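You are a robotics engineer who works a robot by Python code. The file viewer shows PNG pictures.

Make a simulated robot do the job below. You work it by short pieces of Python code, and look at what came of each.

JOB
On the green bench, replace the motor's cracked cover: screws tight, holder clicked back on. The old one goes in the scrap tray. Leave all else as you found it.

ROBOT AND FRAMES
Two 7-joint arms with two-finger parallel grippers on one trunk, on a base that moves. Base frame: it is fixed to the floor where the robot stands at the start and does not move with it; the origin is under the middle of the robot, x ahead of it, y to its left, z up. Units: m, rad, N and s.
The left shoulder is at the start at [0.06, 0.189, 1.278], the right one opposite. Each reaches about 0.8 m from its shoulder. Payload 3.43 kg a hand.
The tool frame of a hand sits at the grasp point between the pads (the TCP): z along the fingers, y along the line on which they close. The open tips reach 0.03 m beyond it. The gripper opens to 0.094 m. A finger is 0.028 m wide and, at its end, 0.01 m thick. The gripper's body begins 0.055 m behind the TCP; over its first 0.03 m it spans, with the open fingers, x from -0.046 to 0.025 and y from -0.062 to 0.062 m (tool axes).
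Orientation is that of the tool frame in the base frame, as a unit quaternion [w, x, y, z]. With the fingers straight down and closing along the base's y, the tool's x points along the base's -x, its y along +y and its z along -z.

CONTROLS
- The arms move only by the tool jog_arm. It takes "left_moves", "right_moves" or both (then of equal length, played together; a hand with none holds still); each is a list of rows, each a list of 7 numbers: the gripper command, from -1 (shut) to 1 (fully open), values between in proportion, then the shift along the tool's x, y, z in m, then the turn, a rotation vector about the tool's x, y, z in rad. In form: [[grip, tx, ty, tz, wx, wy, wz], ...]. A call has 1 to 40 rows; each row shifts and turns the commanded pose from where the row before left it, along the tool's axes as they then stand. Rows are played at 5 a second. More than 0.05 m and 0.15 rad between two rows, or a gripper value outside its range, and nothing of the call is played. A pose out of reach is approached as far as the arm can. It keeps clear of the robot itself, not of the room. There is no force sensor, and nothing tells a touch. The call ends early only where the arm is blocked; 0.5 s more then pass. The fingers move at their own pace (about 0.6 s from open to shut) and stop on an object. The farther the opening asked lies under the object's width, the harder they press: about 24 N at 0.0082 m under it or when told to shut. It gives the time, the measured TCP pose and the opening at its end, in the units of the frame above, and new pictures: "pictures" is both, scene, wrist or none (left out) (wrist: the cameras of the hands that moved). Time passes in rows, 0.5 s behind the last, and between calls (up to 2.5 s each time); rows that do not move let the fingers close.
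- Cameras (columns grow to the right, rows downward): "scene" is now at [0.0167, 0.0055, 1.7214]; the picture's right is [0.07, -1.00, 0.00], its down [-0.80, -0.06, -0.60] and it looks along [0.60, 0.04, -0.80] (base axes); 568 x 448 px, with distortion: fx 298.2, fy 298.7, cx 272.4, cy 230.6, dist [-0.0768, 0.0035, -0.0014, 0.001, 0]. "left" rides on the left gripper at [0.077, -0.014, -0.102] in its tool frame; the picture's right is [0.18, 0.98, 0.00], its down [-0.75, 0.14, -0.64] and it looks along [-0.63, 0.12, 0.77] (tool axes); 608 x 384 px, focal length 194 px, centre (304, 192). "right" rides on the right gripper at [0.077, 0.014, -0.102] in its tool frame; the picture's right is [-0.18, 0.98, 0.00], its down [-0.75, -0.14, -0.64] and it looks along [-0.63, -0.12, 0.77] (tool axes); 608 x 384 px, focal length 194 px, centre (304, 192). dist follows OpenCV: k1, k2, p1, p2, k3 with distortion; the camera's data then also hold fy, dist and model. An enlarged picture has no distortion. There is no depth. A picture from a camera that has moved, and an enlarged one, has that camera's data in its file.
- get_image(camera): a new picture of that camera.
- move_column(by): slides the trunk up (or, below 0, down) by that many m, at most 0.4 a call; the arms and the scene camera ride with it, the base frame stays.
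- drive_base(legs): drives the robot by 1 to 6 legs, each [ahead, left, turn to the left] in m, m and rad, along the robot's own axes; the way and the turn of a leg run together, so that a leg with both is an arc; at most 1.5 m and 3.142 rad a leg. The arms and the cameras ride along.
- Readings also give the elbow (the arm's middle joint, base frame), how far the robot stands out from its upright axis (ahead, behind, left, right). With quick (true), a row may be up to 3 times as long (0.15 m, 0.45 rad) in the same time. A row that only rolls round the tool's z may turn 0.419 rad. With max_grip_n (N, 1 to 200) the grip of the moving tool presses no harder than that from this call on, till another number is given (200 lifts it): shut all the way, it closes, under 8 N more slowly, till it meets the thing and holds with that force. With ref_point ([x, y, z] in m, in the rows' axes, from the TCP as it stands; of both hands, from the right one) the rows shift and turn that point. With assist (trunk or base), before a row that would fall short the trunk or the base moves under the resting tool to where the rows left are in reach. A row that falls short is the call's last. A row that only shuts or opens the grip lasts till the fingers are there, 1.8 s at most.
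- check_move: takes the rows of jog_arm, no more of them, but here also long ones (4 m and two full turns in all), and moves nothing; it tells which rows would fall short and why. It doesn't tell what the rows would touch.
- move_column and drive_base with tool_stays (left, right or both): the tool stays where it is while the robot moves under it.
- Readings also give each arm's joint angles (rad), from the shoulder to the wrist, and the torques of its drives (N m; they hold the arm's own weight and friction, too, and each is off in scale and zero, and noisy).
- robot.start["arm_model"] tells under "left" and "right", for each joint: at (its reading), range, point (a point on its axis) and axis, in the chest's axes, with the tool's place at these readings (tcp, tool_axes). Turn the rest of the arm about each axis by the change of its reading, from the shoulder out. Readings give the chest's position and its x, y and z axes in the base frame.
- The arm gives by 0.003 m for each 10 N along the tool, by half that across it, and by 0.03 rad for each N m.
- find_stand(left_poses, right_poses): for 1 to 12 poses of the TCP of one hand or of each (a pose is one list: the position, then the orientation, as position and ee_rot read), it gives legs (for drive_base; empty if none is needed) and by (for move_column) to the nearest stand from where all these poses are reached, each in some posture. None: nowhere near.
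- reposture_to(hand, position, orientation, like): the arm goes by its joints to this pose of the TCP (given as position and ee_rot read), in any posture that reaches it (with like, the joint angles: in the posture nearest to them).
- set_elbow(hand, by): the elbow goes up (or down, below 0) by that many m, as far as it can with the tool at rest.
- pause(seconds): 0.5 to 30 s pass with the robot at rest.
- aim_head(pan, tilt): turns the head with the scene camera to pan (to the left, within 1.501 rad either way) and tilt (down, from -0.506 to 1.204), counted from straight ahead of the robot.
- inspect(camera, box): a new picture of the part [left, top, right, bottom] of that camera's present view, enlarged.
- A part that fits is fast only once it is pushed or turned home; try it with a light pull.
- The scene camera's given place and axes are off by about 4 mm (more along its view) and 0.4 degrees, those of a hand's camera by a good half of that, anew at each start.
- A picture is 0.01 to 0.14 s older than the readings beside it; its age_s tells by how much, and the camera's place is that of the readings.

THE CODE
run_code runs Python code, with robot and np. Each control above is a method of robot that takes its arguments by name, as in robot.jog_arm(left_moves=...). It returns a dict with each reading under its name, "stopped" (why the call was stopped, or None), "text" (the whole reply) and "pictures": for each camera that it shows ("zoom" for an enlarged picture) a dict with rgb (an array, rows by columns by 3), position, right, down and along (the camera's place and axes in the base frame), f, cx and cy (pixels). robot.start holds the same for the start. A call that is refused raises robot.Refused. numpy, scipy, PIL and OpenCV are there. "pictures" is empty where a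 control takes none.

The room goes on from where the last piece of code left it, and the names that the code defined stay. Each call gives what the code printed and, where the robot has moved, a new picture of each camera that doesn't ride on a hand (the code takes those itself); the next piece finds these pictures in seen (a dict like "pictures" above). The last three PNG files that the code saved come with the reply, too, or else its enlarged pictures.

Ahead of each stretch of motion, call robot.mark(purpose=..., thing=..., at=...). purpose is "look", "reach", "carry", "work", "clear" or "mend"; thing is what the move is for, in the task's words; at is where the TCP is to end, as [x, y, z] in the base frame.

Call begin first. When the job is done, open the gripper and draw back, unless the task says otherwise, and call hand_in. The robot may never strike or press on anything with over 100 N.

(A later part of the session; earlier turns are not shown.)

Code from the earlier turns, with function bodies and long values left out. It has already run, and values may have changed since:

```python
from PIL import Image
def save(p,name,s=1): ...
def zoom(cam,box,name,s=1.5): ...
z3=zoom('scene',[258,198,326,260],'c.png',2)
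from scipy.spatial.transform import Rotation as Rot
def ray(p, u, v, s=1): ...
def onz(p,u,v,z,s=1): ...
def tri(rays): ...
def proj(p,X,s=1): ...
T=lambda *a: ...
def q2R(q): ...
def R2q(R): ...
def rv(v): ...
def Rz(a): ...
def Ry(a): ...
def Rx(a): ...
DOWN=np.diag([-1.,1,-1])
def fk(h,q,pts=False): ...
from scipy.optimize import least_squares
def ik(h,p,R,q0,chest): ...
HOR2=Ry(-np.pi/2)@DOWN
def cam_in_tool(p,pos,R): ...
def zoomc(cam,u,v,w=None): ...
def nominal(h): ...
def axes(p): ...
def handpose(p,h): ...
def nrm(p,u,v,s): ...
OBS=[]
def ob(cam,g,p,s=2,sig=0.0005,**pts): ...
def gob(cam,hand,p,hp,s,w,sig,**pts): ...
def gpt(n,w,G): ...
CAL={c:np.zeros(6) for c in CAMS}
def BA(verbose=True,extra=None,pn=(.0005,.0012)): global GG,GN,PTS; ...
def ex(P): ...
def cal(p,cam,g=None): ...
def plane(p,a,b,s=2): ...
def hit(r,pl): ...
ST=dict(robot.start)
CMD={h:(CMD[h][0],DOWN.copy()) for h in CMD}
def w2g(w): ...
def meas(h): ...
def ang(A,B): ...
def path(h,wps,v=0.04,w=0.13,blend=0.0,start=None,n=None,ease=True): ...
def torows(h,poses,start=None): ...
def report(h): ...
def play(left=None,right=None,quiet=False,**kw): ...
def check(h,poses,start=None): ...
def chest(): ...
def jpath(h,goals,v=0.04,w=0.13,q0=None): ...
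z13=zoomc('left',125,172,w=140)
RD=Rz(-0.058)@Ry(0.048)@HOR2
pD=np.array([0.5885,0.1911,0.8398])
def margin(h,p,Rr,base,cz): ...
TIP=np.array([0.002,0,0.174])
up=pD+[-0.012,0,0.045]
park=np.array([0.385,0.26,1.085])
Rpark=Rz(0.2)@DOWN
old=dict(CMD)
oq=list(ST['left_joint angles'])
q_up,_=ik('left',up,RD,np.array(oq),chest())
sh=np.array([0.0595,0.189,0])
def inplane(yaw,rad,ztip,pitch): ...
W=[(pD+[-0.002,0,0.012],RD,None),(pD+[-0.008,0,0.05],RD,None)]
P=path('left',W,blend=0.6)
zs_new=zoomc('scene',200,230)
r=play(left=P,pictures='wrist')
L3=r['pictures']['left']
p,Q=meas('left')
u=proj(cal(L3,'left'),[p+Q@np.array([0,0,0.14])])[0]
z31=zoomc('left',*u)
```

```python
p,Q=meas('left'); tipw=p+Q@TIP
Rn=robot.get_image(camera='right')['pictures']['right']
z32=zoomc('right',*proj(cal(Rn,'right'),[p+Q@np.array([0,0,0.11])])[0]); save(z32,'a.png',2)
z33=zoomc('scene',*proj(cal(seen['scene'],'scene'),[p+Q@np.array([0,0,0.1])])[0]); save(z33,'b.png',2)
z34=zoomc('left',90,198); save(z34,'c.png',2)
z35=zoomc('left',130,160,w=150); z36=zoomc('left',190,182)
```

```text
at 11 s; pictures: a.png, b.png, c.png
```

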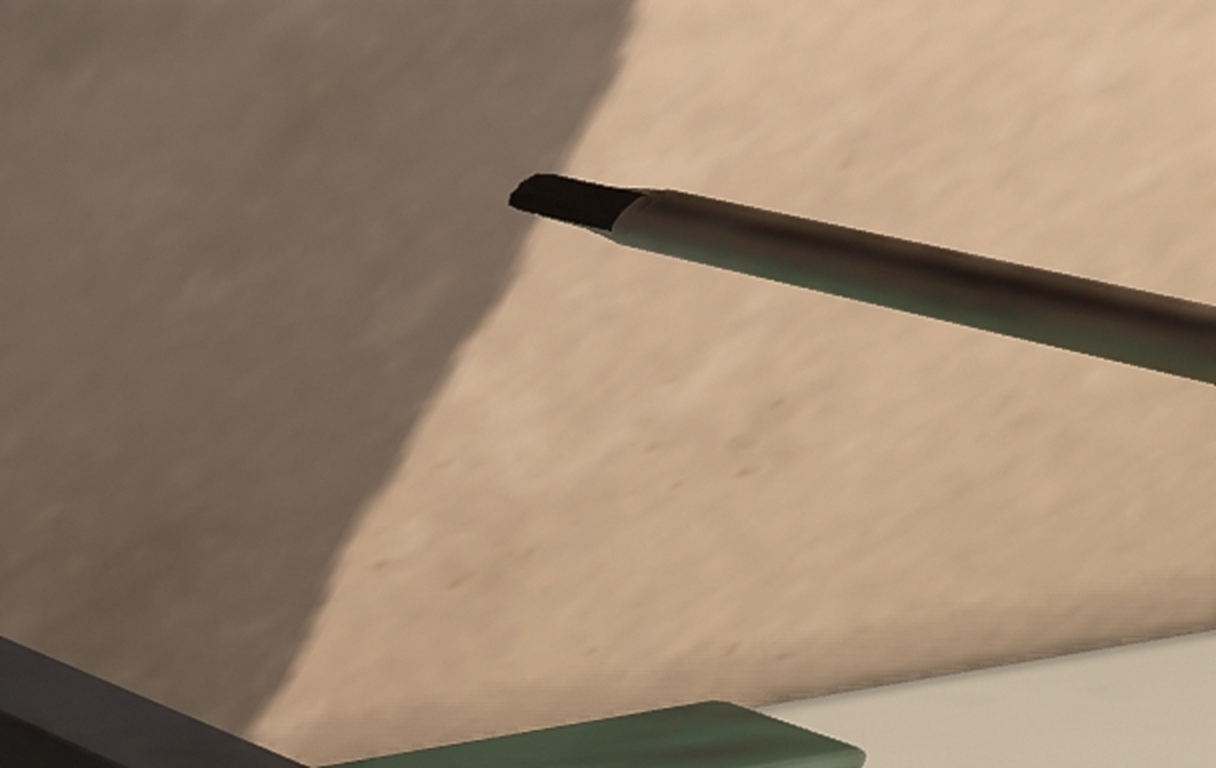

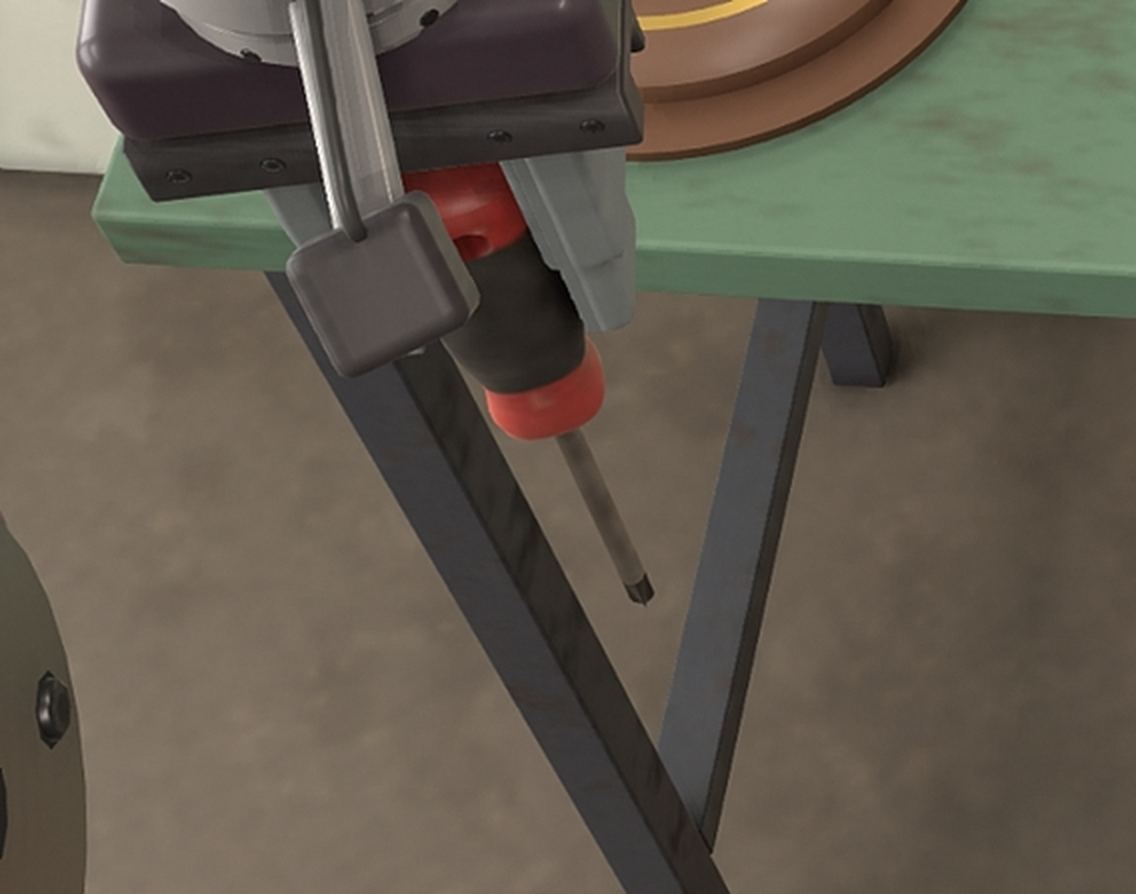

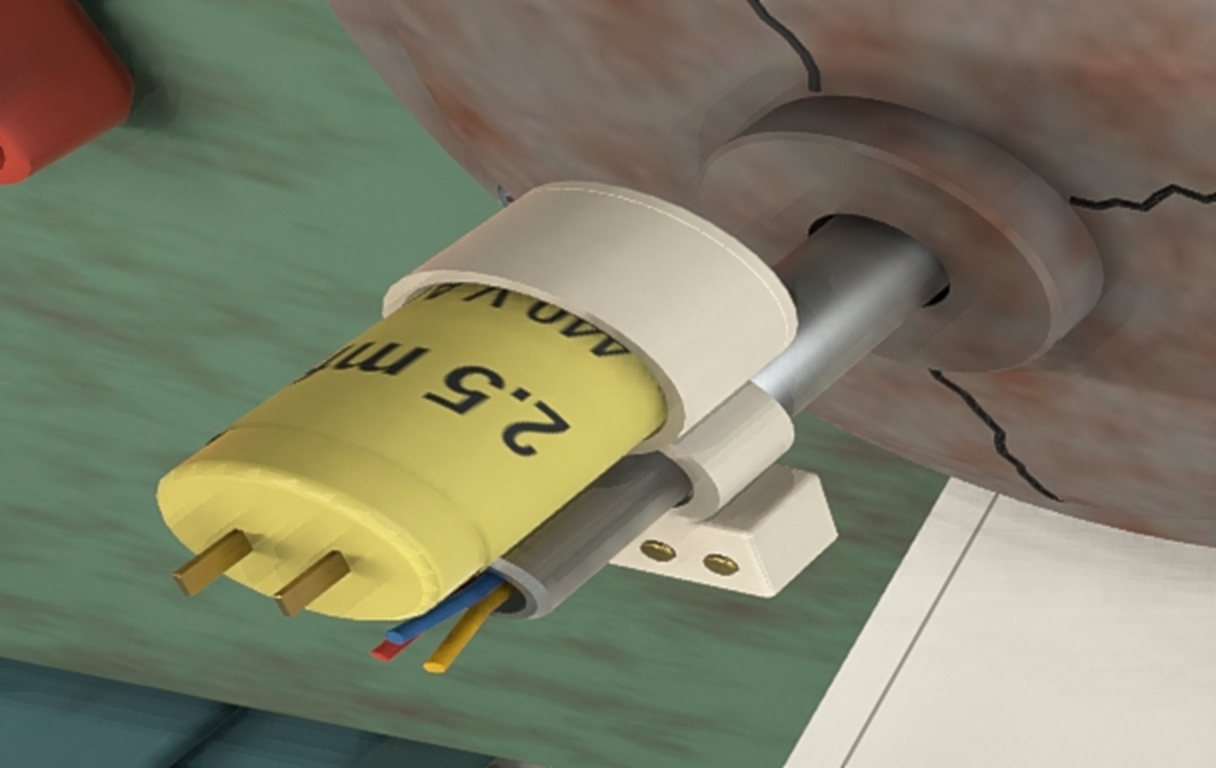

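```python
save(z35,'a.png',2); save(z36,'b.png',2)
ob('left',3,z34,pinR=(182,585),pinL=(284,604),wy=(435,667),c3s=(1071,201),ct=(815,91),sig=.001)
ob('left',3,z31,tip3=(622,225)); ob('right',0,z32,tip3=(521,188),sig=.001); ob('scene',3,z33,tip3=(644,599))
gob('scene','left',z33,handpose(L3,'left'),2,0,.0007,b_p2=(178,176),b_p1=(272,165),b_m1=(499,136),b_m2=(593,126))
ob('scene',0,zs_new,nh2=(335,657),nhub=(527,371),nh3=(459,234))
BA(extra=ex)
p3,Q3=handpose(L3,'left'); print('tip in tool',Q3.T@(PTS['tip3']-p3))
c31=cal(z31,'left'); c32=cal(z32,'right',0)
A=plane(c31,(623,260),(627,470)); B=plane(c32,(660,221),(1210,344))
for zt in (0.09,0.174):
    X=np.linalg.solve(np.array([A[1],B[1],Q3[:,2]]),[A[1]@A[0],B[1]@B[0],Q3[:,2]@p3+zt]); print(Q3.T@(X-p3))
```

```text
scene [ 0.1337 -1.3591  2.3587  2.1302 -1.6348 -1.8071] sd [1.6 1.6 1.3 2.3 2.2 1.4]
left [-2.2896  0.8165 -0.4021  0.9363  1.468   4.9434] sd [0.2 0.5 0.7 1.7 1.1 0.8]
right [ 2.9278 -0.6209  0.7333 -2.4788  3.8652  2.2282] sd [0.2 0.5 0.7 1.8 1.2 0.9]
G [ 0.014   0.0012  0.0299  0.0247  0.0218  0.0397 -0.065 ]
rms 0.4056057082356339 grip 0.5519565000440986
bb [0.5715 0.1368 0.8216] [0.8 0.4 0.8]
br [0.5716 0.1091 0.8371] [1.1 0.5 0.8]
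brb [0.5718 0.1092 0.8215] [1.1 0.5 0.9]
bt [0.5714 0.1368 0.8369] [0.8 0.4 0.7]
bt2 [0.6551 0.1374 0.8369] [1.  0.5 0.8]
c2a [ 0.5949 -0.0406  0.8752] [0.8 0.5 0.8]
c2b [ 0.6268 -0.0381  0.8854] [1.  0.6 0.9]
c3e [0.6483 0.049  0.8791] [1.2 0.6 0.8]
c3s [0.661  0.0008 0.8873] [1.  0.6 0.8]
ce [ 0.5775 -0.0634  0.8613] [0.8 0.6 0.8]
ct [ 0.6511 -0.0332  0.8876] [1.  0.6 0.9]
dh [0.5722 0.1953 0.8527] [0.8 0.4 0.7]
h1 [0.5883 0.123  0.8369] [0.8 0.4 0.7]
h2 [0.6134 0.1232 0.837 ] [0.9 0.4 0.8]
h3 [0.6384 0.1234 0.837 ] [0.9 0.5 0.8]
nh1 [0.6737 0.236  0.8262] [1.  0.5 0.8]
nh2 [0.5882 0.3809 0.8262] [0.9 0.7 0.8]
nhub [0.6725 0.3332 0.8633] [1.2 0.9 1.2]
pinL [ 0.6474 -0.0167  0.9959] [0.9 0.6 0.7]
pinR [ 0.6478 -0.0269  0.996 ] [0.9 0.6 0.7]
s1 [ 0.5771 -0.0218  0.8652] [0.8 0.5 0.8]
s2 [0.7225 0.0636 0.8652] [1.4 0.7 0.9]
tip [0.7612 0.1816 0.8289] [1.5 0.6 1. ]
tip3 [0.3803 0.26   0.915 ] [0.7 0.6 1. ]
wy [ 0.6765 -0.0185  0.9828] [0.9 0.6 0.7]
tip in tool [0.0068 0.0008 0.1746]
[0.0055 0.0001 0.09  ]
[0.0069 0.0005 0.174 ]
at 11 s; pictures: a.png, b.png
```

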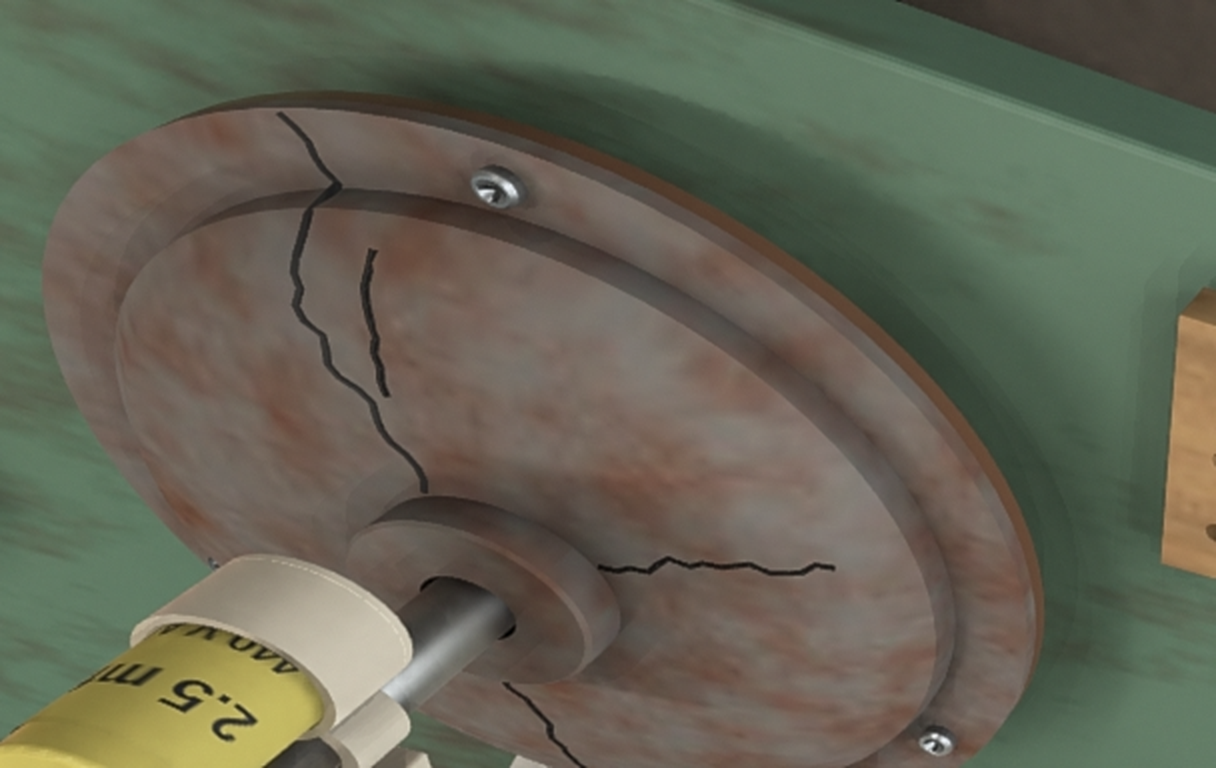

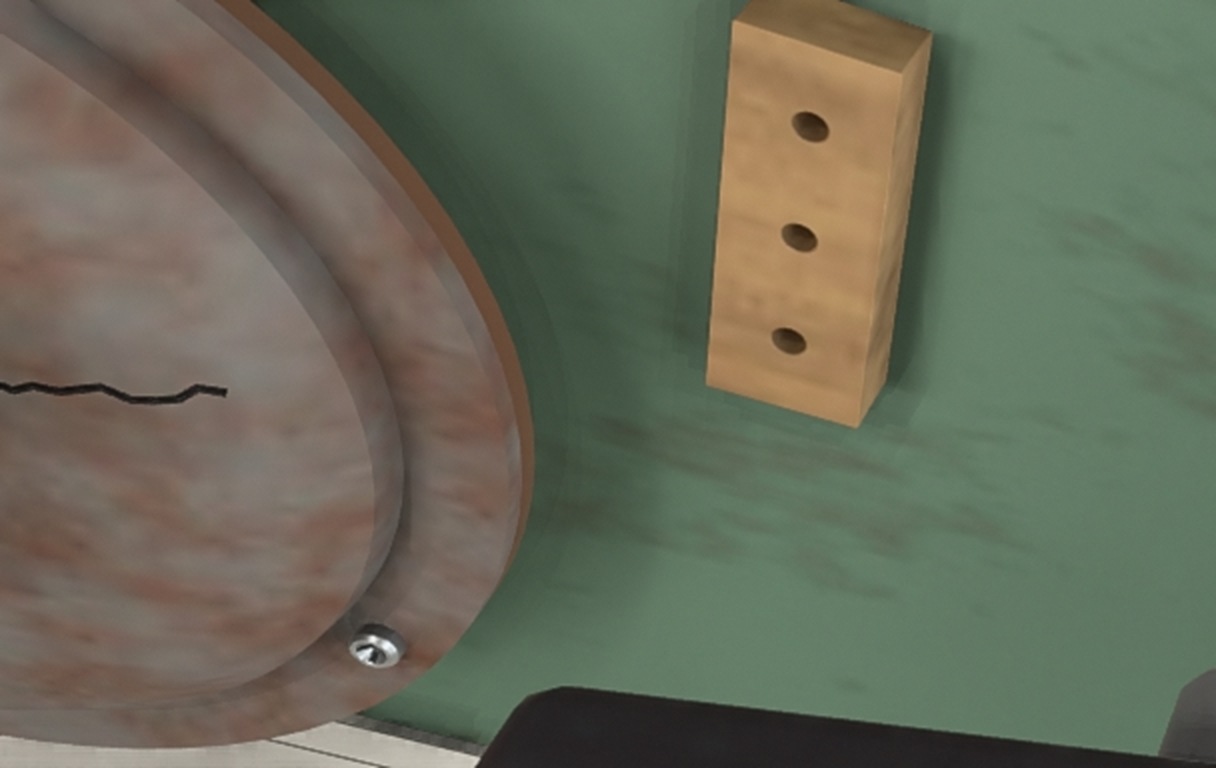

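```python
ob('left',3,z35,s1=(492,192),ce=(280,114),c2a=(373,250),c2b=(385,396),c3e=(834,568),sig=.001)
ob('left',3,z36,h1=(810,126),h2=(799,237),h3=(789,341),bt=(901,72),bb=(932,34),br=(733,21),bt2=(858,428),s2=(374,654))
ob('left',3,z34,tb1=(772,597),tb2=(837,535),sig=.001); ob('left',1,z13,tb1=(841,429),tb2=(849,356),sig=.001)
BA(verbose=False,extra=ex)
TIP=np.array([0.0068,0.0006,0.1746]); AX=np.array([0.0167,0.005,1]);AX/=np.linalg.norm(AX)
cz3=cal(z3,'scene',0); s3=onz(cz3,907,304,PTS['s1'][2],2); SS=np.array([PTS['s1'],PTS['s2'],s3]); MC=SS.mean(0); print(SS,MC,np.linalg.norm(SS-MC,axis=1),PTS['tb1'],PTS['tb2'])
from PIL import ImageDraw
def circ(c,r,z=None,n=72):
    a=np.linspace(0,2*np.pi,n+1); return np.stack([c[0]+r*np.cos(a),c[1]+r*np.sin(a),np.full(n+1,c[2] if z is None else z)],1)
def overlay(p,curves,name,s=2,col=(0,255,255)):
    im=Image.fromarray(p['rgb']); im=im.resize((int(im.width*s),int(im.height*s)),Image.LANCZOS); d=ImageDraw.Draw(im)
    for c in curves:
        uv=proj(p,c,s)
        if len(uv)==1: u,v=uv[0]; d.line([(u-8,v),(u+8,v)],fill=(255,0,255)); d.line([(u,v-8),(u,v+8)],fill=(255,0,255))
        else: d.line([tuple(x) for x in uv],fill=col,width=1)
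    im.save(name)
CC=(PTS['pinL']+PTS['pinR'])/2
c13=cal(z13,'left',1); c34=cal(z34,'left',3)
def atdist(p,u,v,c):
    o,d=ray(p,u,v,2); t=((c[:2]-o[:2])@d[:2])/(d[:2]@d[:2]); X=o+d*t; return round(X[2],4),round(np.linalg.norm(X[:2]-c[:2]),4)
print('CC',CC)
for n,uv,c in [('cup bot L',(372,292),CC),('cup bot R',(684,335),CC),('cup top L',(356,430),CC),('cup top R',(669,461),CC),('cap top L',(356,672),CC),('cap top R',(618,680),CC),('ring bot',(759,341),MC),('ring top',(751,424),MC),('shaft L',(604,320),MC),('shaft R',(738,333),MC),('thin R',(698,558),MC),('hub L',(486,68),MC),('hub R',(888,150),MC),('hub bot R',(893,100),MC)]: print(n,atdist(c13,*uv,c))
```

```text
[[ 0.5772 -0.0219  0.8653]
 [ 0.7225  0.0637  0.8653]
 [ 0.7242 -0.1044  0.8653]] [ 0.6746 -0.0209  0.8653] [0.0974 0.0971 0.0971] [ 0.6997 -0.0085  0.9466] [ 0.6996 -0.0087  0.9333]
CC [ 0.6476 -0.0218  0.9961]
cup bot L (np.float64(0.9332), np.float64(0.0166))
cup bot R (np.float64(0.9332), np.float64(0.0168))
cup top L (np.float64(0.9529), np.float64(0.0165))
cup top R (np.float64(0.953), np.float64(0.0169))
cap top L (np.float64(0.9875), np.float64(0.0137))
cap top R (np.float64(0.9876), np.float64(0.0142))
ring bot (np.float64(0.9328), np.float64(0.0109))
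ring top (np.float64(0.9468), np.float64(0.0112))
shaft L (np.float64(0.9328), np.float64(0.0084))
shaft R (np.float64(0.9319), np.float64(0.0081))
thin R (np.float64(0.9702), np.float64(0.0066))
hub L (np.float64(0.8969), np.float64(0.025))
hub R (np.float64(0.8969), np.float64(0.0247))
hub bot R (np.float64(0.8883), np.float64(0.0245))
at 11 s; pictures: none, as the robot has not moved
```

```python
def rebase(b0,r):
    b1=r['robot x, y, heading']; D=Rz(b1[2]-b0[2])
    for h in CMD:
        p,Q=CMD[h]; CMD[h]=(D@(p-[b0[0],b0[1],0])+[b1[0],b1[1],0],D@Q)
robot.mark(purpose='reach',thing='holder',at=[0.665,-0.021,0.965])
b0=ST['robot x, y, heading']; print(b0)
r=robot.drive_base(legs=[[0.255,-0.06,0]]); ST.update(r); rebase(b0,r); print(r['text']); report('left'); report('right')
```

```text
[0.0023, 0.0009, -0.0]
t: 13.4
left_position: [0.6427, 0.203, 1.0895]
left_ee_rot: [0.001, -0.108, 0.994, -0.001]
left_width: 0.0333
left_joint angles: [0.218, 0.365, 0.344, 1.995, 0.005, 0.436, -0.01]
left_joint torques: [-0.16, -15.99, -6.09, -2.75, -0.06, 0.16, -0.07]
left_elbow: [0.498, 0.1715, 1.5269]
right_position: [0.5835, -0.1822, 1.1564]
right_ee_rot: [-0.001, 0.0, 1.0, 0.0]
right_width: 0.0941
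right_joint angles: [-0.236, 0.051, 0.332, 2.197, 0.0, 0.562, 0.236]
right_joint torques: [0.0, -8.1, -7.12, -3.27, -0.09, 0.0, 0.01]
right_elbow: [0.4134, -0.2235, 1.5739]
trunk travel left (down, up): [-0.852, 0.138]
robot x, y, heading: [0.2557, -0.0574, 0.008]
stands out: [0.434, 0.255, 0.313, 0.267]
chest position: [0.2582, -0.0581, 1.2792]
chest axes: [[1.0, 0.0015, -0.0011], [-0.0015, 1.0, -0.0004], [0.0011, 0.0004, 1.0]]
head pan, tilt: [0.068, 0.927]
left pos [0.6427 0.203  1.0895] err mm [ 2.7 -2.7  0.5] rot err mrad [-1.8 -2.2 -6.5] w 0.0333 q [0.218, 0.365, 0.344, 1.995, 0.005, 0.436, -0.01] tq [-0.16, -15.99, -6.09, -2.75, -0.06, 0.16, -0.07]
right pos [ 0.5835 -0.1822  1.1564] err mm [ 2.  -1.2  0.2] rot err mrad [-0.  2. -8.] w 0.0941 q [-0.236, 0.051, 0.332, 2.197, 0.0, 0.562, 0.236] tq [0.0, -8.1, -7.12, -3.27, -0.09, 0.0, 0.01]
at 13 s; pictures: scene
```

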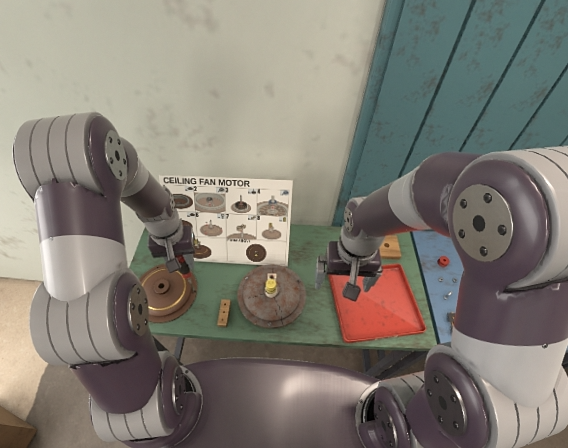

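```python
D=Rz(0.0015-0.008)
for h in CMD:
    p,Q=CMD[h]; CMD[h]=(D@(p-[0.2557,-0.0574,0])+[0.2585,-0.0582,0],D@Q); report(h)
S1=seen['scene']
z41=zoomc('scene',262,296); save(z41,'a.png',2)
z42=zoom('scene',[322,255,437,345],'b.png',2)
R4=robot.get_image(camera='right')['pictures']['right']; save(R4,'c.png',2)
print(handpose(R4,'right'))
```

```text
left pos [0.6427 0.203  1.0895] err mm [-1.9  0.6  0.5] rot err mrad [-1.8 -2.2 -0. ] w 0.0333 q [0.218, 0.365, 0.344, 1.995, 0.005, 0.436, -0.01] tq [-0.16, -15.99, -6.09, -2.75, -0.06, 0.16, -0.07]
right pos [ 0.5835 -0.1822  1.1564] err mm [-0.   1.7  0.2] rot err mrad [-0.   2.  -1.5] w 0.0941 q [-0.236, 0.051, 0.332, 2.197, 0.0, 0.562, 0.236] tq [0.0, -8.1, -7.12, -3.27, -0.09, 0.0, 0.01]
(array([ 0.5833, -0.1829,  1.1568]), array([[-1.    , -0.002 , -0.0015],
       [-0.0019,  1.    , -0.0019],
       [ 0.0015, -0.0019, -1.    ]]))
at 13 s; pictures: a.png, b.png, c.png
```

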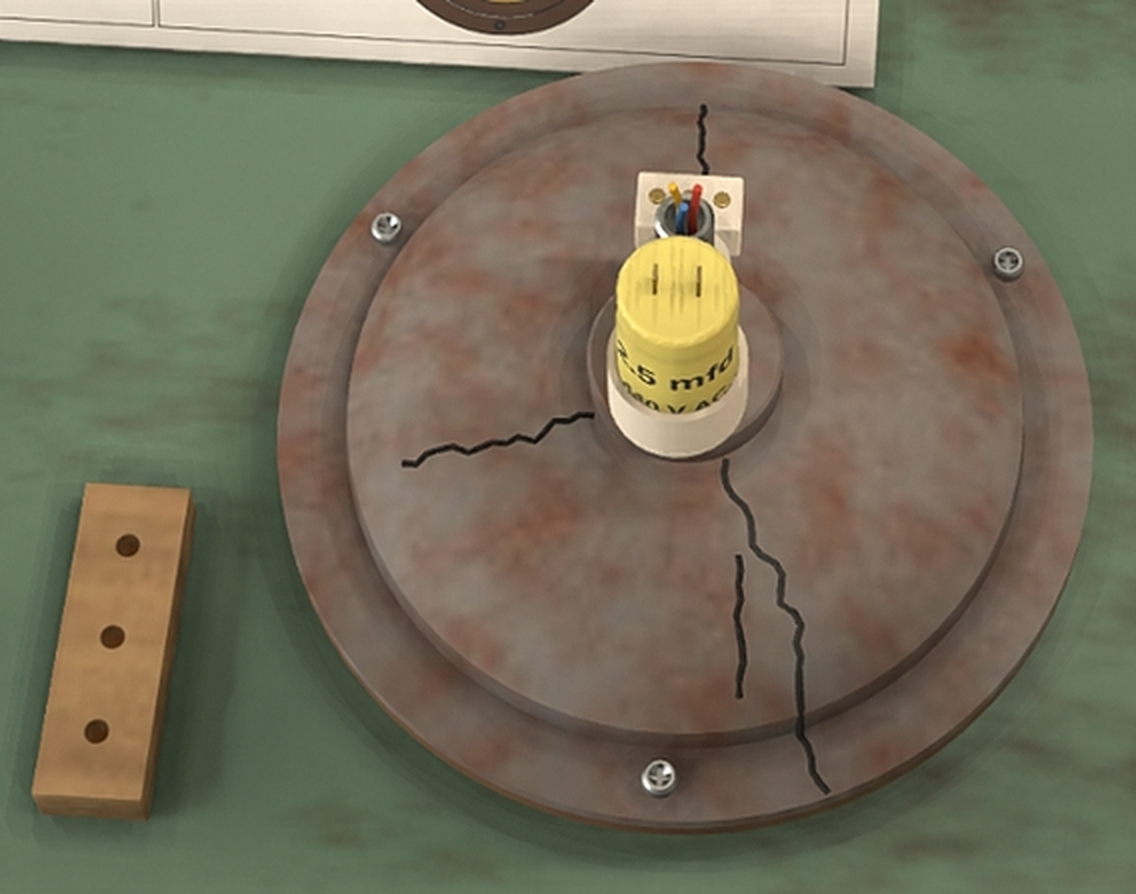

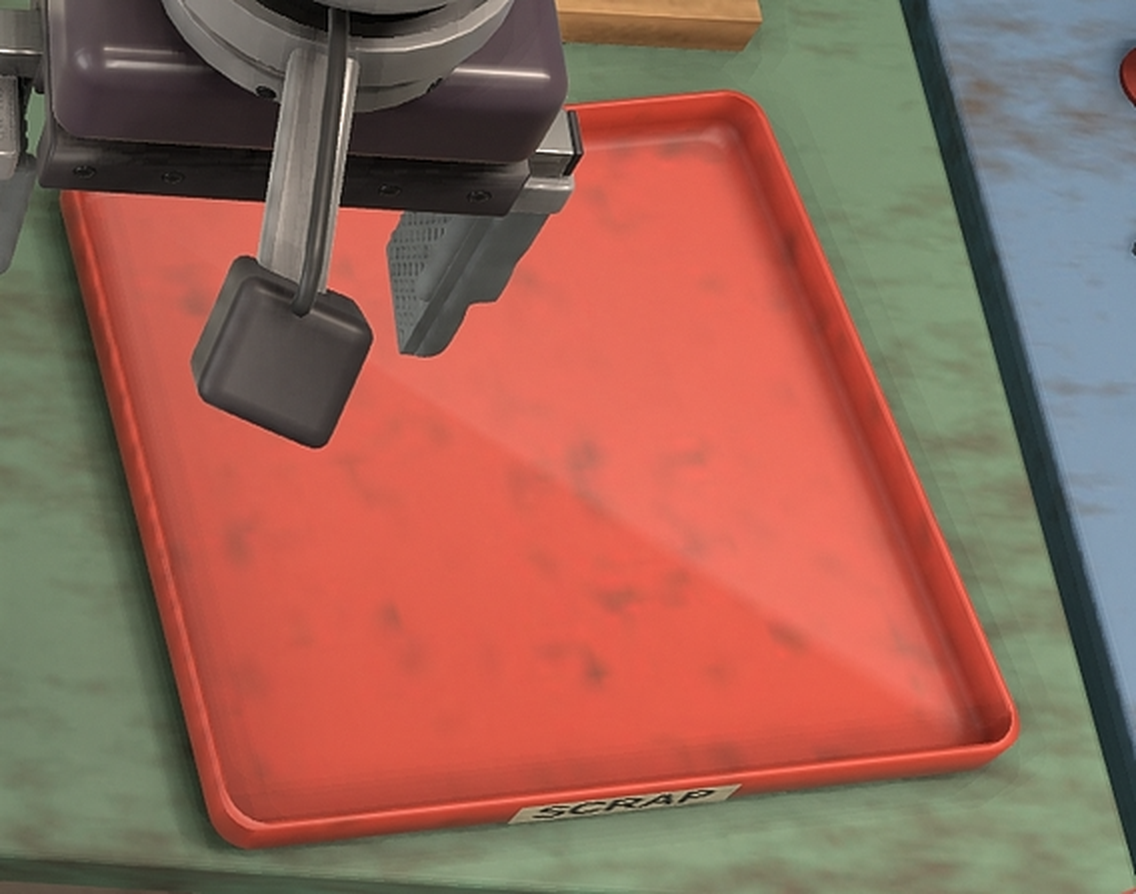

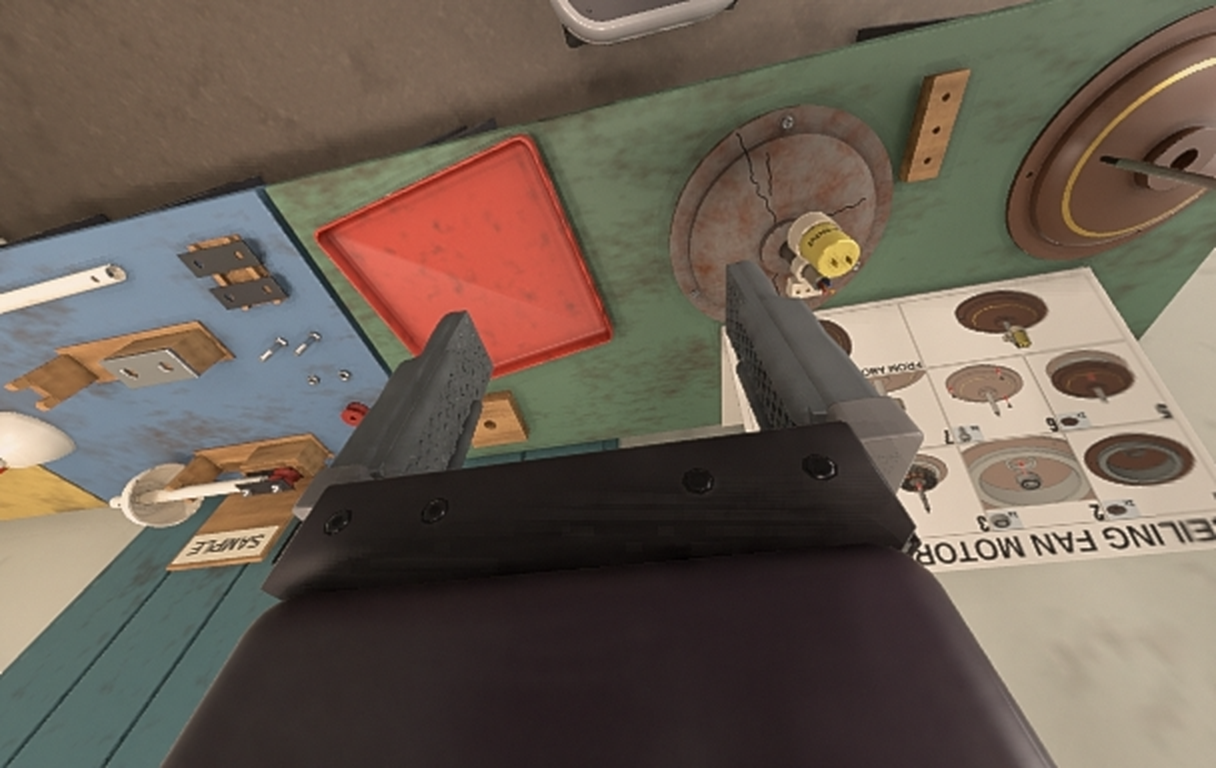

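```python
z43=zoomc('right',392,122); save(z43,'a.png',2)
z44=zoomc('right',435,65,w=120); save(z44,'b.png',2)
z45=zoomc('right',232,135,w=220); save(z45,'c.png',2)
z46=zoomc('right',545,85)
```

```text
at 13 s; pictures: a.png, b.png, c.png
```

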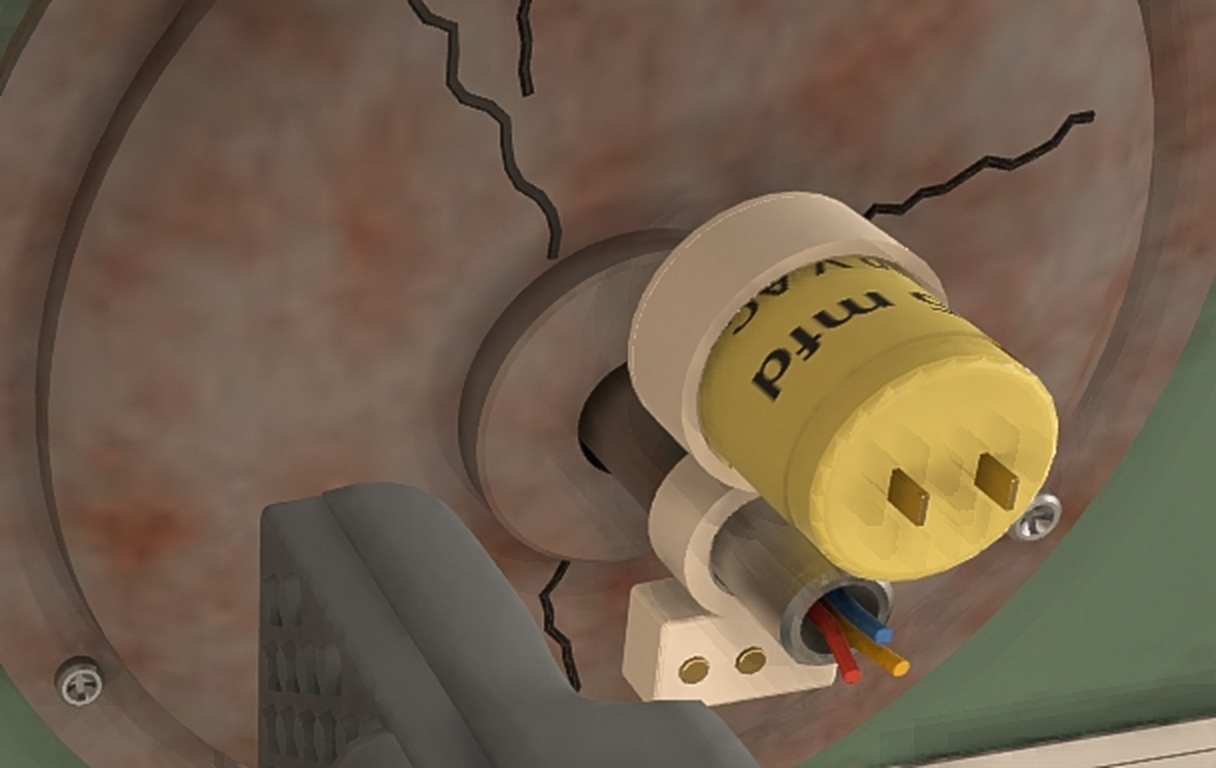

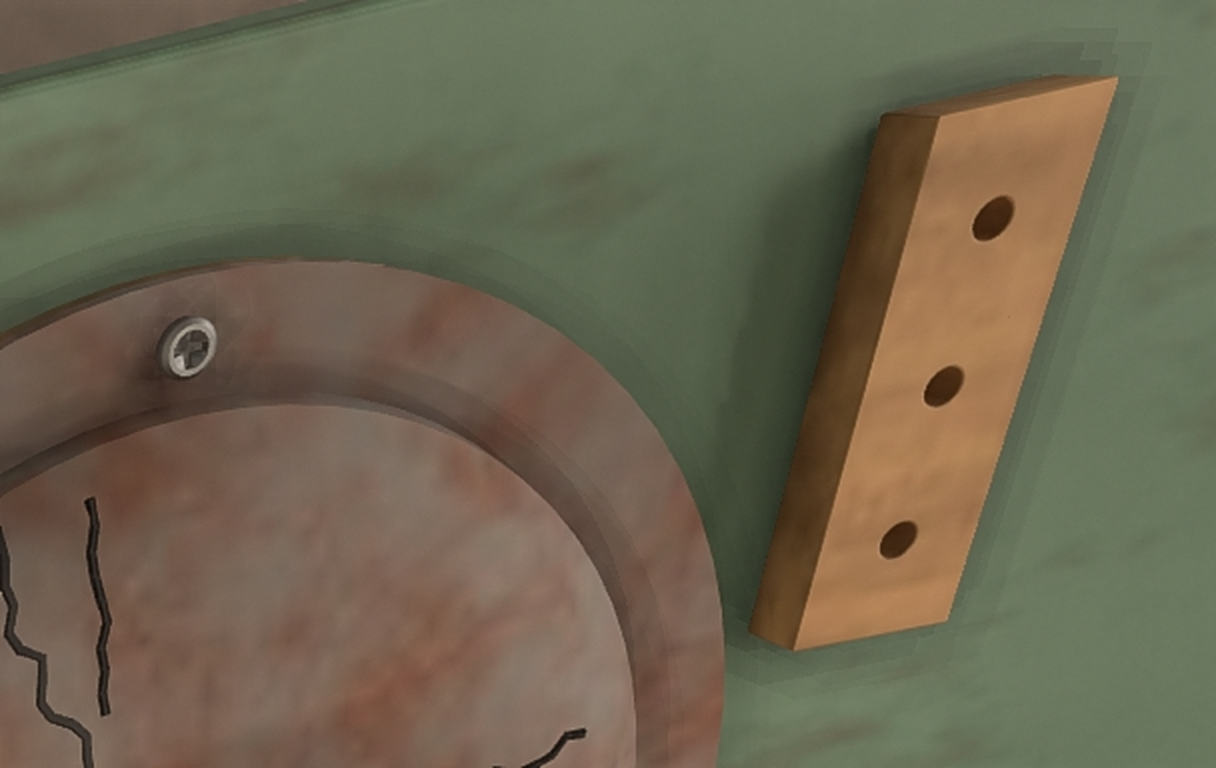

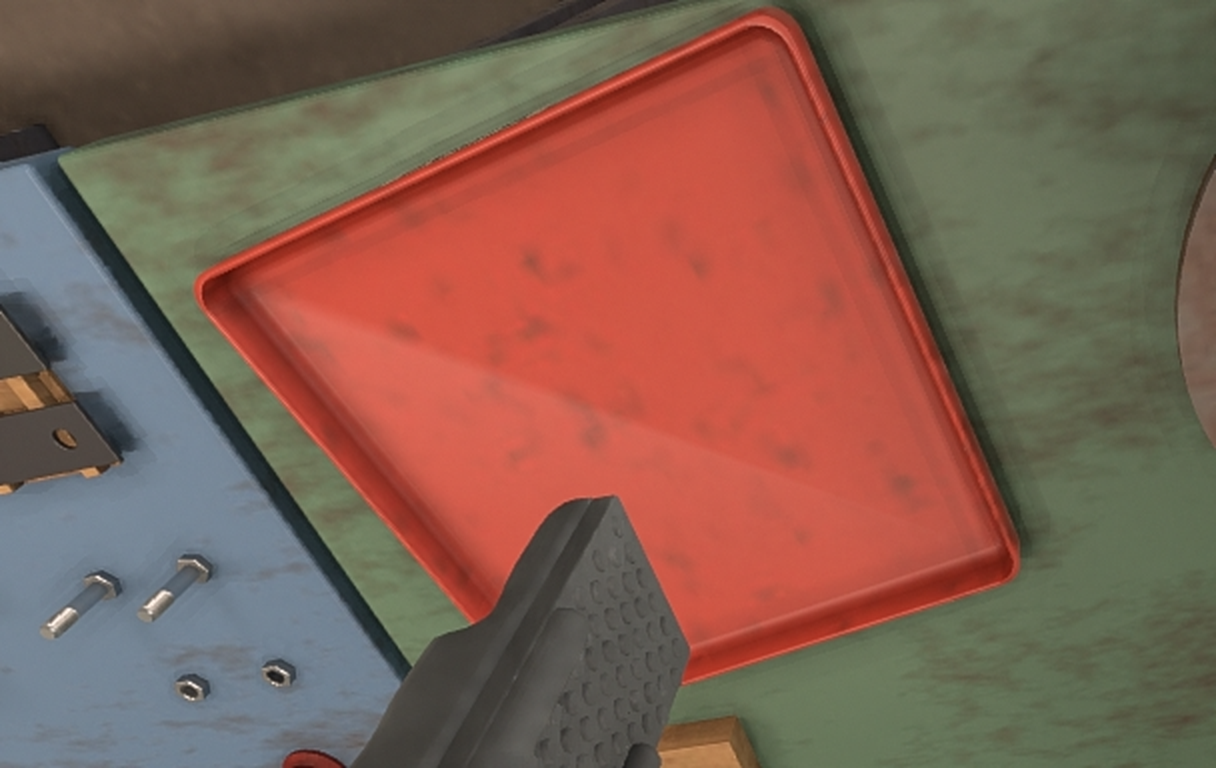

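```python
ob('scene',4,z41,s1=(659,775),s2=(386,226),s3=(1008,261),ce=(828,791),c2a=(740,697),c2b=(739,555),ct=(725,461),c3e=(403,463),c3s=(594,415),h1=(96,731),h2=(112,636),h3=(127,545),bt=(33,795),br=(145,801),bt2=(85,484),br2=(192,490),pinL=(654,281),pinR=(698,283),tb1=(639,172),tb3=(743,177),tsR=(722,199),sig=.0006)
OBS[:]=[o for o in OBS if not(o[0]=='scene' and o[1]==4 and o[3] in('pinL','pinR'))]
ob('right',4,z43,s3=(81,686),s2=(1036,518),c2b=(528,95),ct=(553,258),c3e=(1094,116),pinR=(925,510),pinL=(1015,494),wy=(900,668),tsR=(694,669),tb1=(833,684),sig=.0008)
ob('right',4,z44,s1=(190,349),h1=(993,218),h2=(944,386),h3=(898,539),bt=(1118,77),br=(941,116),bt2=(947,621),br2=(795,651),c2a=(90,498),c2b=(105,714),sig=.0007)
ob('scene',0,z3,s3=(907,304))
ob('scene',4,z42,trFL=(235,822),trFR=(1014,738),trBR=(740,93),t1=(596,668),t2=(391,615),sig=.002); ob('right',4,z45,trFL=(780,22),trFR=(197,287),trBL=(1016,573),t1=(533,263),t2=(699,265),sig=.003)
def ex(P): return [(P['h1'][2]-P['h3'][2])/.0002,(P['h1'][2]-P['h2'][2])/.0002,(P['h1'][2]-P['bt'][2])/.0002,(P['bt2'][2]-P['bt'][2])/.0002,(P['nh1'][2]-P['nh2'][2])/.0002,(P['bt'][0]-P['bb'][0])/.0002,(P['bt'][1]-P['bb'][1])/.0002,(P['s1'][2]-P['s2'][2])/.0002,(P['s1'][2]-P['s3'][2])/.0002]
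BA(extra=ex)
SS=np.array([PTS['s1'],PTS['s2'],PTS['s3']]); MC=SS.mean(0); print(MC,np.linalg.norm(SS-MC,axis=1))
c42=cal(z42,'scene',4); c45=cal(z45,'right',4); zt=PTS['trFR'][2]
print('tray',[onz(c42,*uv,zt,2) for uv in [(235,822),(1014,738),(740,93)]],[onz(c45,*uv,zt,2) for uv in [(780,22),(197,287),(1016,573)]])
print({k:(v*1000).round(1) for k,v in GN.items()})
```

```text
scene [-0.6101 -1.9512  1.7973  1.4488 -0.5171 -1.4454] sd [1.4 1.5 1.1 2.  1.9 1.2]
left [-2.257   1.0301 -0.6816  1.1891  1.2582  5.0352] sd [0.2 0.5 0.6 1.4 1.  0.8]
right [ 2.8847 -0.4114  0.4593 -2.3635  4.2753  2.4949] sd [0.2 0.5 0.6 1.5 1.1 0.8]
G [ 0.014   0.0012  0.0296  0.0247  0.0218  0.0397 -0.0654]
rms 0.46333759029350813 grip 0.5613450828958406
bb [0.571  0.1366 0.822 ] [0.7 0.4 0.7]
br [0.571  0.1089 0.8375] [0.7 0.4 0.7]
br2 [0.6541 0.1086 0.8393] [0.9 0.9 1.5]
brb [0.5712 0.109  0.8219] [1.  0.5 0.8]
bt [0.5709 0.1365 0.8373] [0.7 0.4 0.7]
bt2 [0.6544 0.1373 0.8373] [0.7 0.4 0.7]
c2a [ 0.5941 -0.0406  0.8757] [0.6 0.4 0.7]
c2b [ 0.6267 -0.0384  0.8852] [0.7 0.4 0.7]
c3e [0.6475 0.0489 0.8796] [0.7 0.4 0.7]
c3s [0.6603 0.0008 0.8878] [0.8 0.5 0.7]
ce [ 0.577  -0.0636  0.8618] [0.7 0.5 0.7]
ct [ 0.6509 -0.0334  0.8876] [0.7 0.4 0.7]
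dh [0.5718 0.1951 0.853 ] [0.7 0.4 0.7]
h1 [0.5877 0.1228 0.8373] [0.7 0.4 0.7]
h2 [0.6127 0.1231 0.8374] [0.7 0.4 0.7]
h3 [0.6377 0.1233 0.8374] [0.7 0.4 0.7]
nh1 [0.6732 0.2358 0.8264] [0.8 0.5 0.7]
nh2 [0.5877 0.3806 0.8264] [0.8 0.7 0.8]
nhub [0.672  0.333  0.8635] [1.2 0.8 1.2]
pinL [ 0.6465 -0.0164  0.9964] [0.6 0.4 0.6]
pinR [ 0.6467 -0.0265  0.9966] [0.6 0.4 0.6]
s1 [ 0.577  -0.0223  0.8653] [0.6 0.4 0.7]
s2 [0.7219 0.0634 0.8653] [0.8 0.5 0.7]
s3 [ 0.7234 -0.1049  0.8653] [0.8 0.5 0.7]
t1 [ 0.6119 -0.3727  0.8243] [ 3.4  5.2 11.6]
t2 [ 0.6232 -0.3072  0.8292] [ 5.3  5.5 17. ]
tb1 [ 0.6986 -0.0084  0.947 ] [0.7 0.4 0.7]
tb2 [ 0.6987 -0.0086  0.9337] [1.  0.6 0.7]
tip [0.7605 0.1814 0.8293] [1.3 0.5 0.9]
tip3 [0.3803 0.2602 0.9151] [0.6 0.4 0.8]
trFL [ 0.5505 -0.2489  0.8384] [1.8 2.2 9.5]
trFR [ 0.592  -0.4928  0.8438] [1.9 4.5 6.3]
tsR [ 0.6918 -0.0293  0.9479] [1.1 0.7 1.6]
wy [ 0.6757 -0.0184  0.9832] [0.7 0.4 0.7]
[ 0.6741 -0.0213  0.8653] [0.0971 0.0972 0.0971]
tray [array([ 0.5488, -0.2483,  0.8438]), array([ 0.5919, -0.4928,  0.8438]), array([ 0.8213, -0.4508,  0.8438])] [array([ 0.5499, -0.2476,  0.8438]), array([ 0.592 , -0.4929,  0.8438]), array([ 0.7769, -0.2092,  0.8438])]
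{('left', 0): array([ 0. , -0.2,  0.1,  0.4,  0.1,  0.8]), ('left', 1): array([-0.4, -0.2, -0.2,  0.1,  0.4, -1.2]), ('left', 3): array([ 0.3, -0.1, -0.2,  0.1,  0.1,  0.7]), ('right', 0): array([ 0. ,  0.4, -0.1, -0.2, -0.1,  0.9]), ('right', 4): array([ 0.3,  0.4,  0.2, -0.5,  0.9,  0.9]), ('scene', 0): array([ 0. ,  0.1,  0.1, -0.3, -0.1, -0.5]), ('scene', 3): array([ 0. ,  0.1, -0. , -0.6,  0. , -0.1]), ('scene', 4): array([ 0. ,  0. , -0. , -0.1,  0.3,  0.3])}
at 13 s; pictures: none, as the robot has not moved
```

```python
RH=Rz(np.pi/2+0.008)@DOWN
pH=np.array([0.6643,-0.0214,0.965])
robot.mark(purpose='reach',thing='holder',at=list(pH))
P=path('right',[(pH+[-0.004,-0.008,0.11],Rz(-0.15)@RH,w2g(.088)),(pH+[0,0,0.068],RH,w2g(.088))],blend=1.5)
check('right',P)
r=play(right=P,pictures='wrist')
R5=r['pictures']['right']; print(handpose(R5,'right')[0])
z51=zoomc('right',304,130,w=200); c=cal(z51,'right')
hp,hq=handpose(R5,'right')
CC=np.array([0.6466,-0.0215,0])
overlay(c,[circ(CC,.0167,.9335),circ(CC,.0167,.953),circ(MC,.0066,.9705),circ(MC,.025,.897),PTS['tb1'][None],PTS['tb2'][None],PTS['pinR'][None]],'a.png')
save(R5,'b.png',2)
```

```text
every row is in reach
right pos [ 0.6653 -0.0201  1.0324] err mm [ 1.   1.3 -0.6] rot err mrad [ 0.   0.  -0.9] w 0.088 q [-0.578, 0.667, 0.347, 1.621, 0.0, 0.501, -0.998] tq [0.45, -14.06, -9.44, -3.43, -0.02, 0.14, -0.05]
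t 16.7 chest [0.2585, -0.0576, 1.2792]
[ 0.6624 -0.0195  1.033 ]
at 17 s; pictures: scene, a.png, b.png
```

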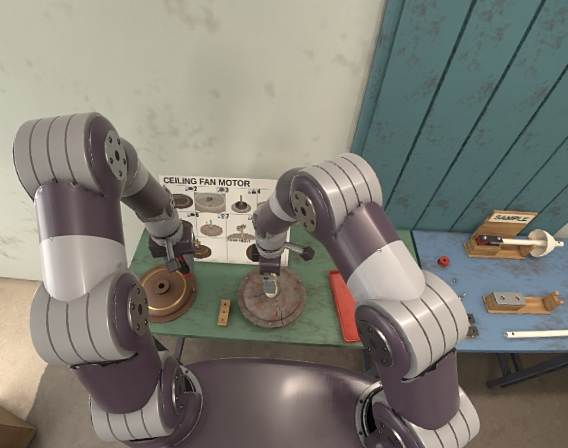

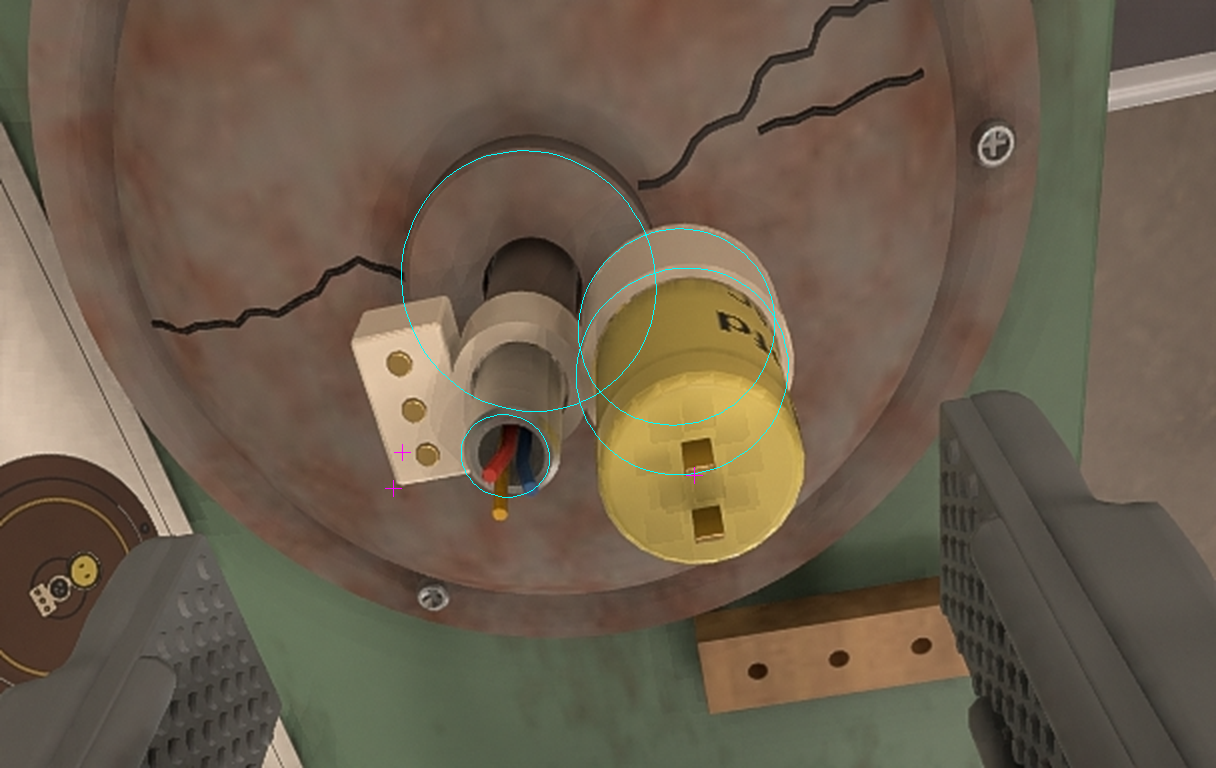

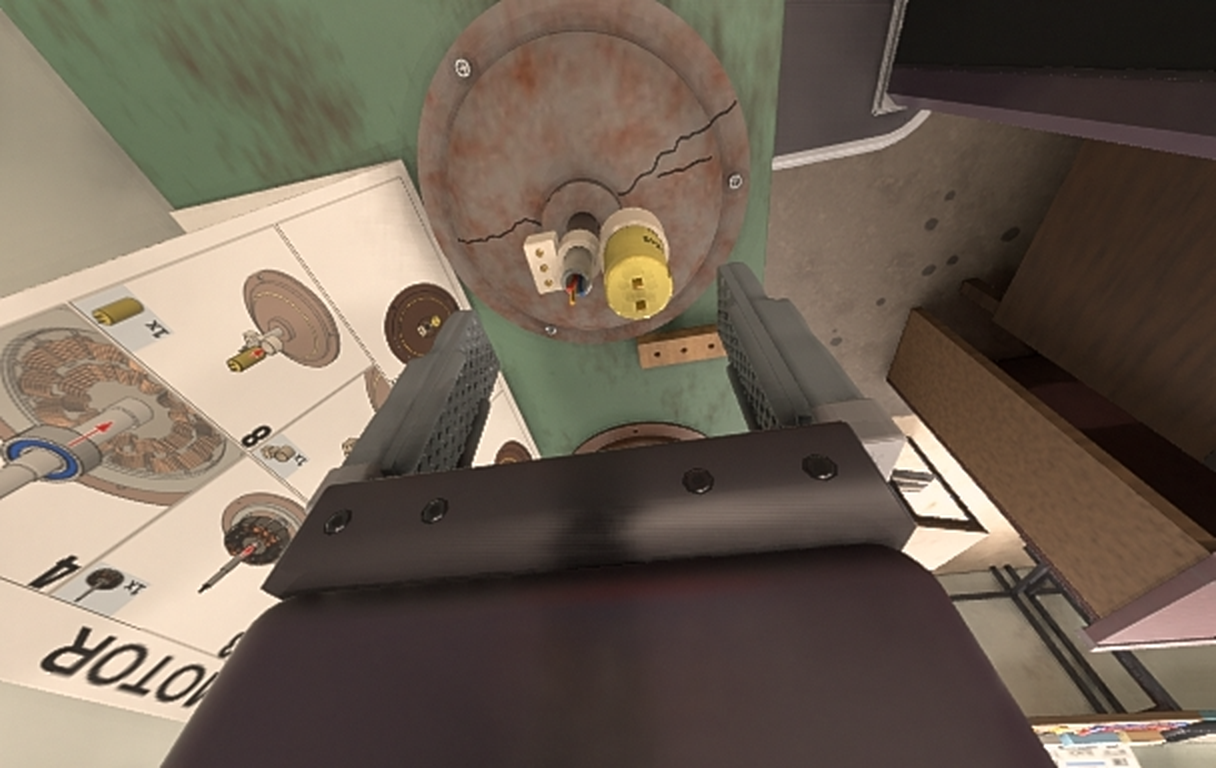

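```python
def resect(p,cam,pts,s=2,sp=.001,sr=.002,sig=.001,quiet=False):
    c=cal(p,cam); A=axes(c); o=np.array(c['position']); X=np.array([PTS[n] if isinstance(n,str) else n for n,_ in pts]); xy=np.array([nrm(p,*uv,s) for _,uv in pts])
    def f(x):
        cc=(X-o-x[:3])@(rv(x[3:])@A); return np.r_[((cc[:,:2]/cc[:,2:]-xy)/sig).ravel(),x[:3]/sp,x[3:]/sr]
    x=least_squares(f,np.zeros(6),x_scale=.001).x
    if not quiet: print('resect',(x*1000).round(1),'rms',f(x)[:-6].std().round(2))
    return x
def fixcam(p,cam,x):
    c=cal(p,cam); A=rv(x[3:])@axes(c); c['position']=c['position']+x[:3]; c['right'],c['down'],c['along']=A.T; return c
def hand_from(c,h):
    C=CAL[h]; A=axes(c)@rv(C[3:]).T; o=np.array(c['position'])-A@C[:3]; t,An=nominal(h); Q=A@An.T; return o-Q@t,Q
pts=dict(s1=(996,145),s2=(432,598),c2a=(922,73),c2b=(759,131),ct=(639,185),h1=(921,645),h2=(839,658),h3=(758,671),br2=(699,641),bt2=(709,713),pinR=(699,470),pinL=(709,540),wy=(500,514),tb1=(398,484),tsR=(399,363))
x=resect(z51,'right',list(pts.items())); hp,hq=hand_from(fixcam(z51,'right',x),'right'); print(hp,hp-CMD['right'][0],Rot.from_matrix(hq@RH.T).as_rotvec())
ob('right',5,z51,sig=.0012,tb3=(352,337),**pts)
CMD['right']=(CMD['right'][0]+(hp-CMD['right'][0])*0.8,CMD['right'][1])
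P=path('right',[(pH,RH,w2g(.082))],v=0.025); P+=[(pH,RH,P[-1][2]),(pH,RH,-1.0)]
r=play(right=P,pictures='wrist')
z52=zoomc('right',304,160,w=240); save(z52,'a.png',2)
L5=robot.get_image(camera='left')['pictures']['left']; save(L5,'b.png',2)
```

```text
resect [ 0.6  0.1  0.3  1.4 -1.  -0.1] rms 0.57
[ 0.6631 -0.0193  1.0334] [-0.0012  0.0021  0.0004] [ 0.0009 -0.0021 -0.0002]
right pos [ 0.6646 -0.0197  0.965 ] err mm [0.3 1.7 0. ] rot err mrad [1.4 1.4 0.5] w 0.0678 q [-0.576, 0.827, 0.394, 1.532, 0.003, 0.386, -1.004] tq [-0.36, -15.9, -8.84, -2.34, -0.09, 0.33, 0.01]
t 19.4 chest [0.26, -0.0562, 1.2794]
at 19 s; pictures: scene, a.png, b.png
```

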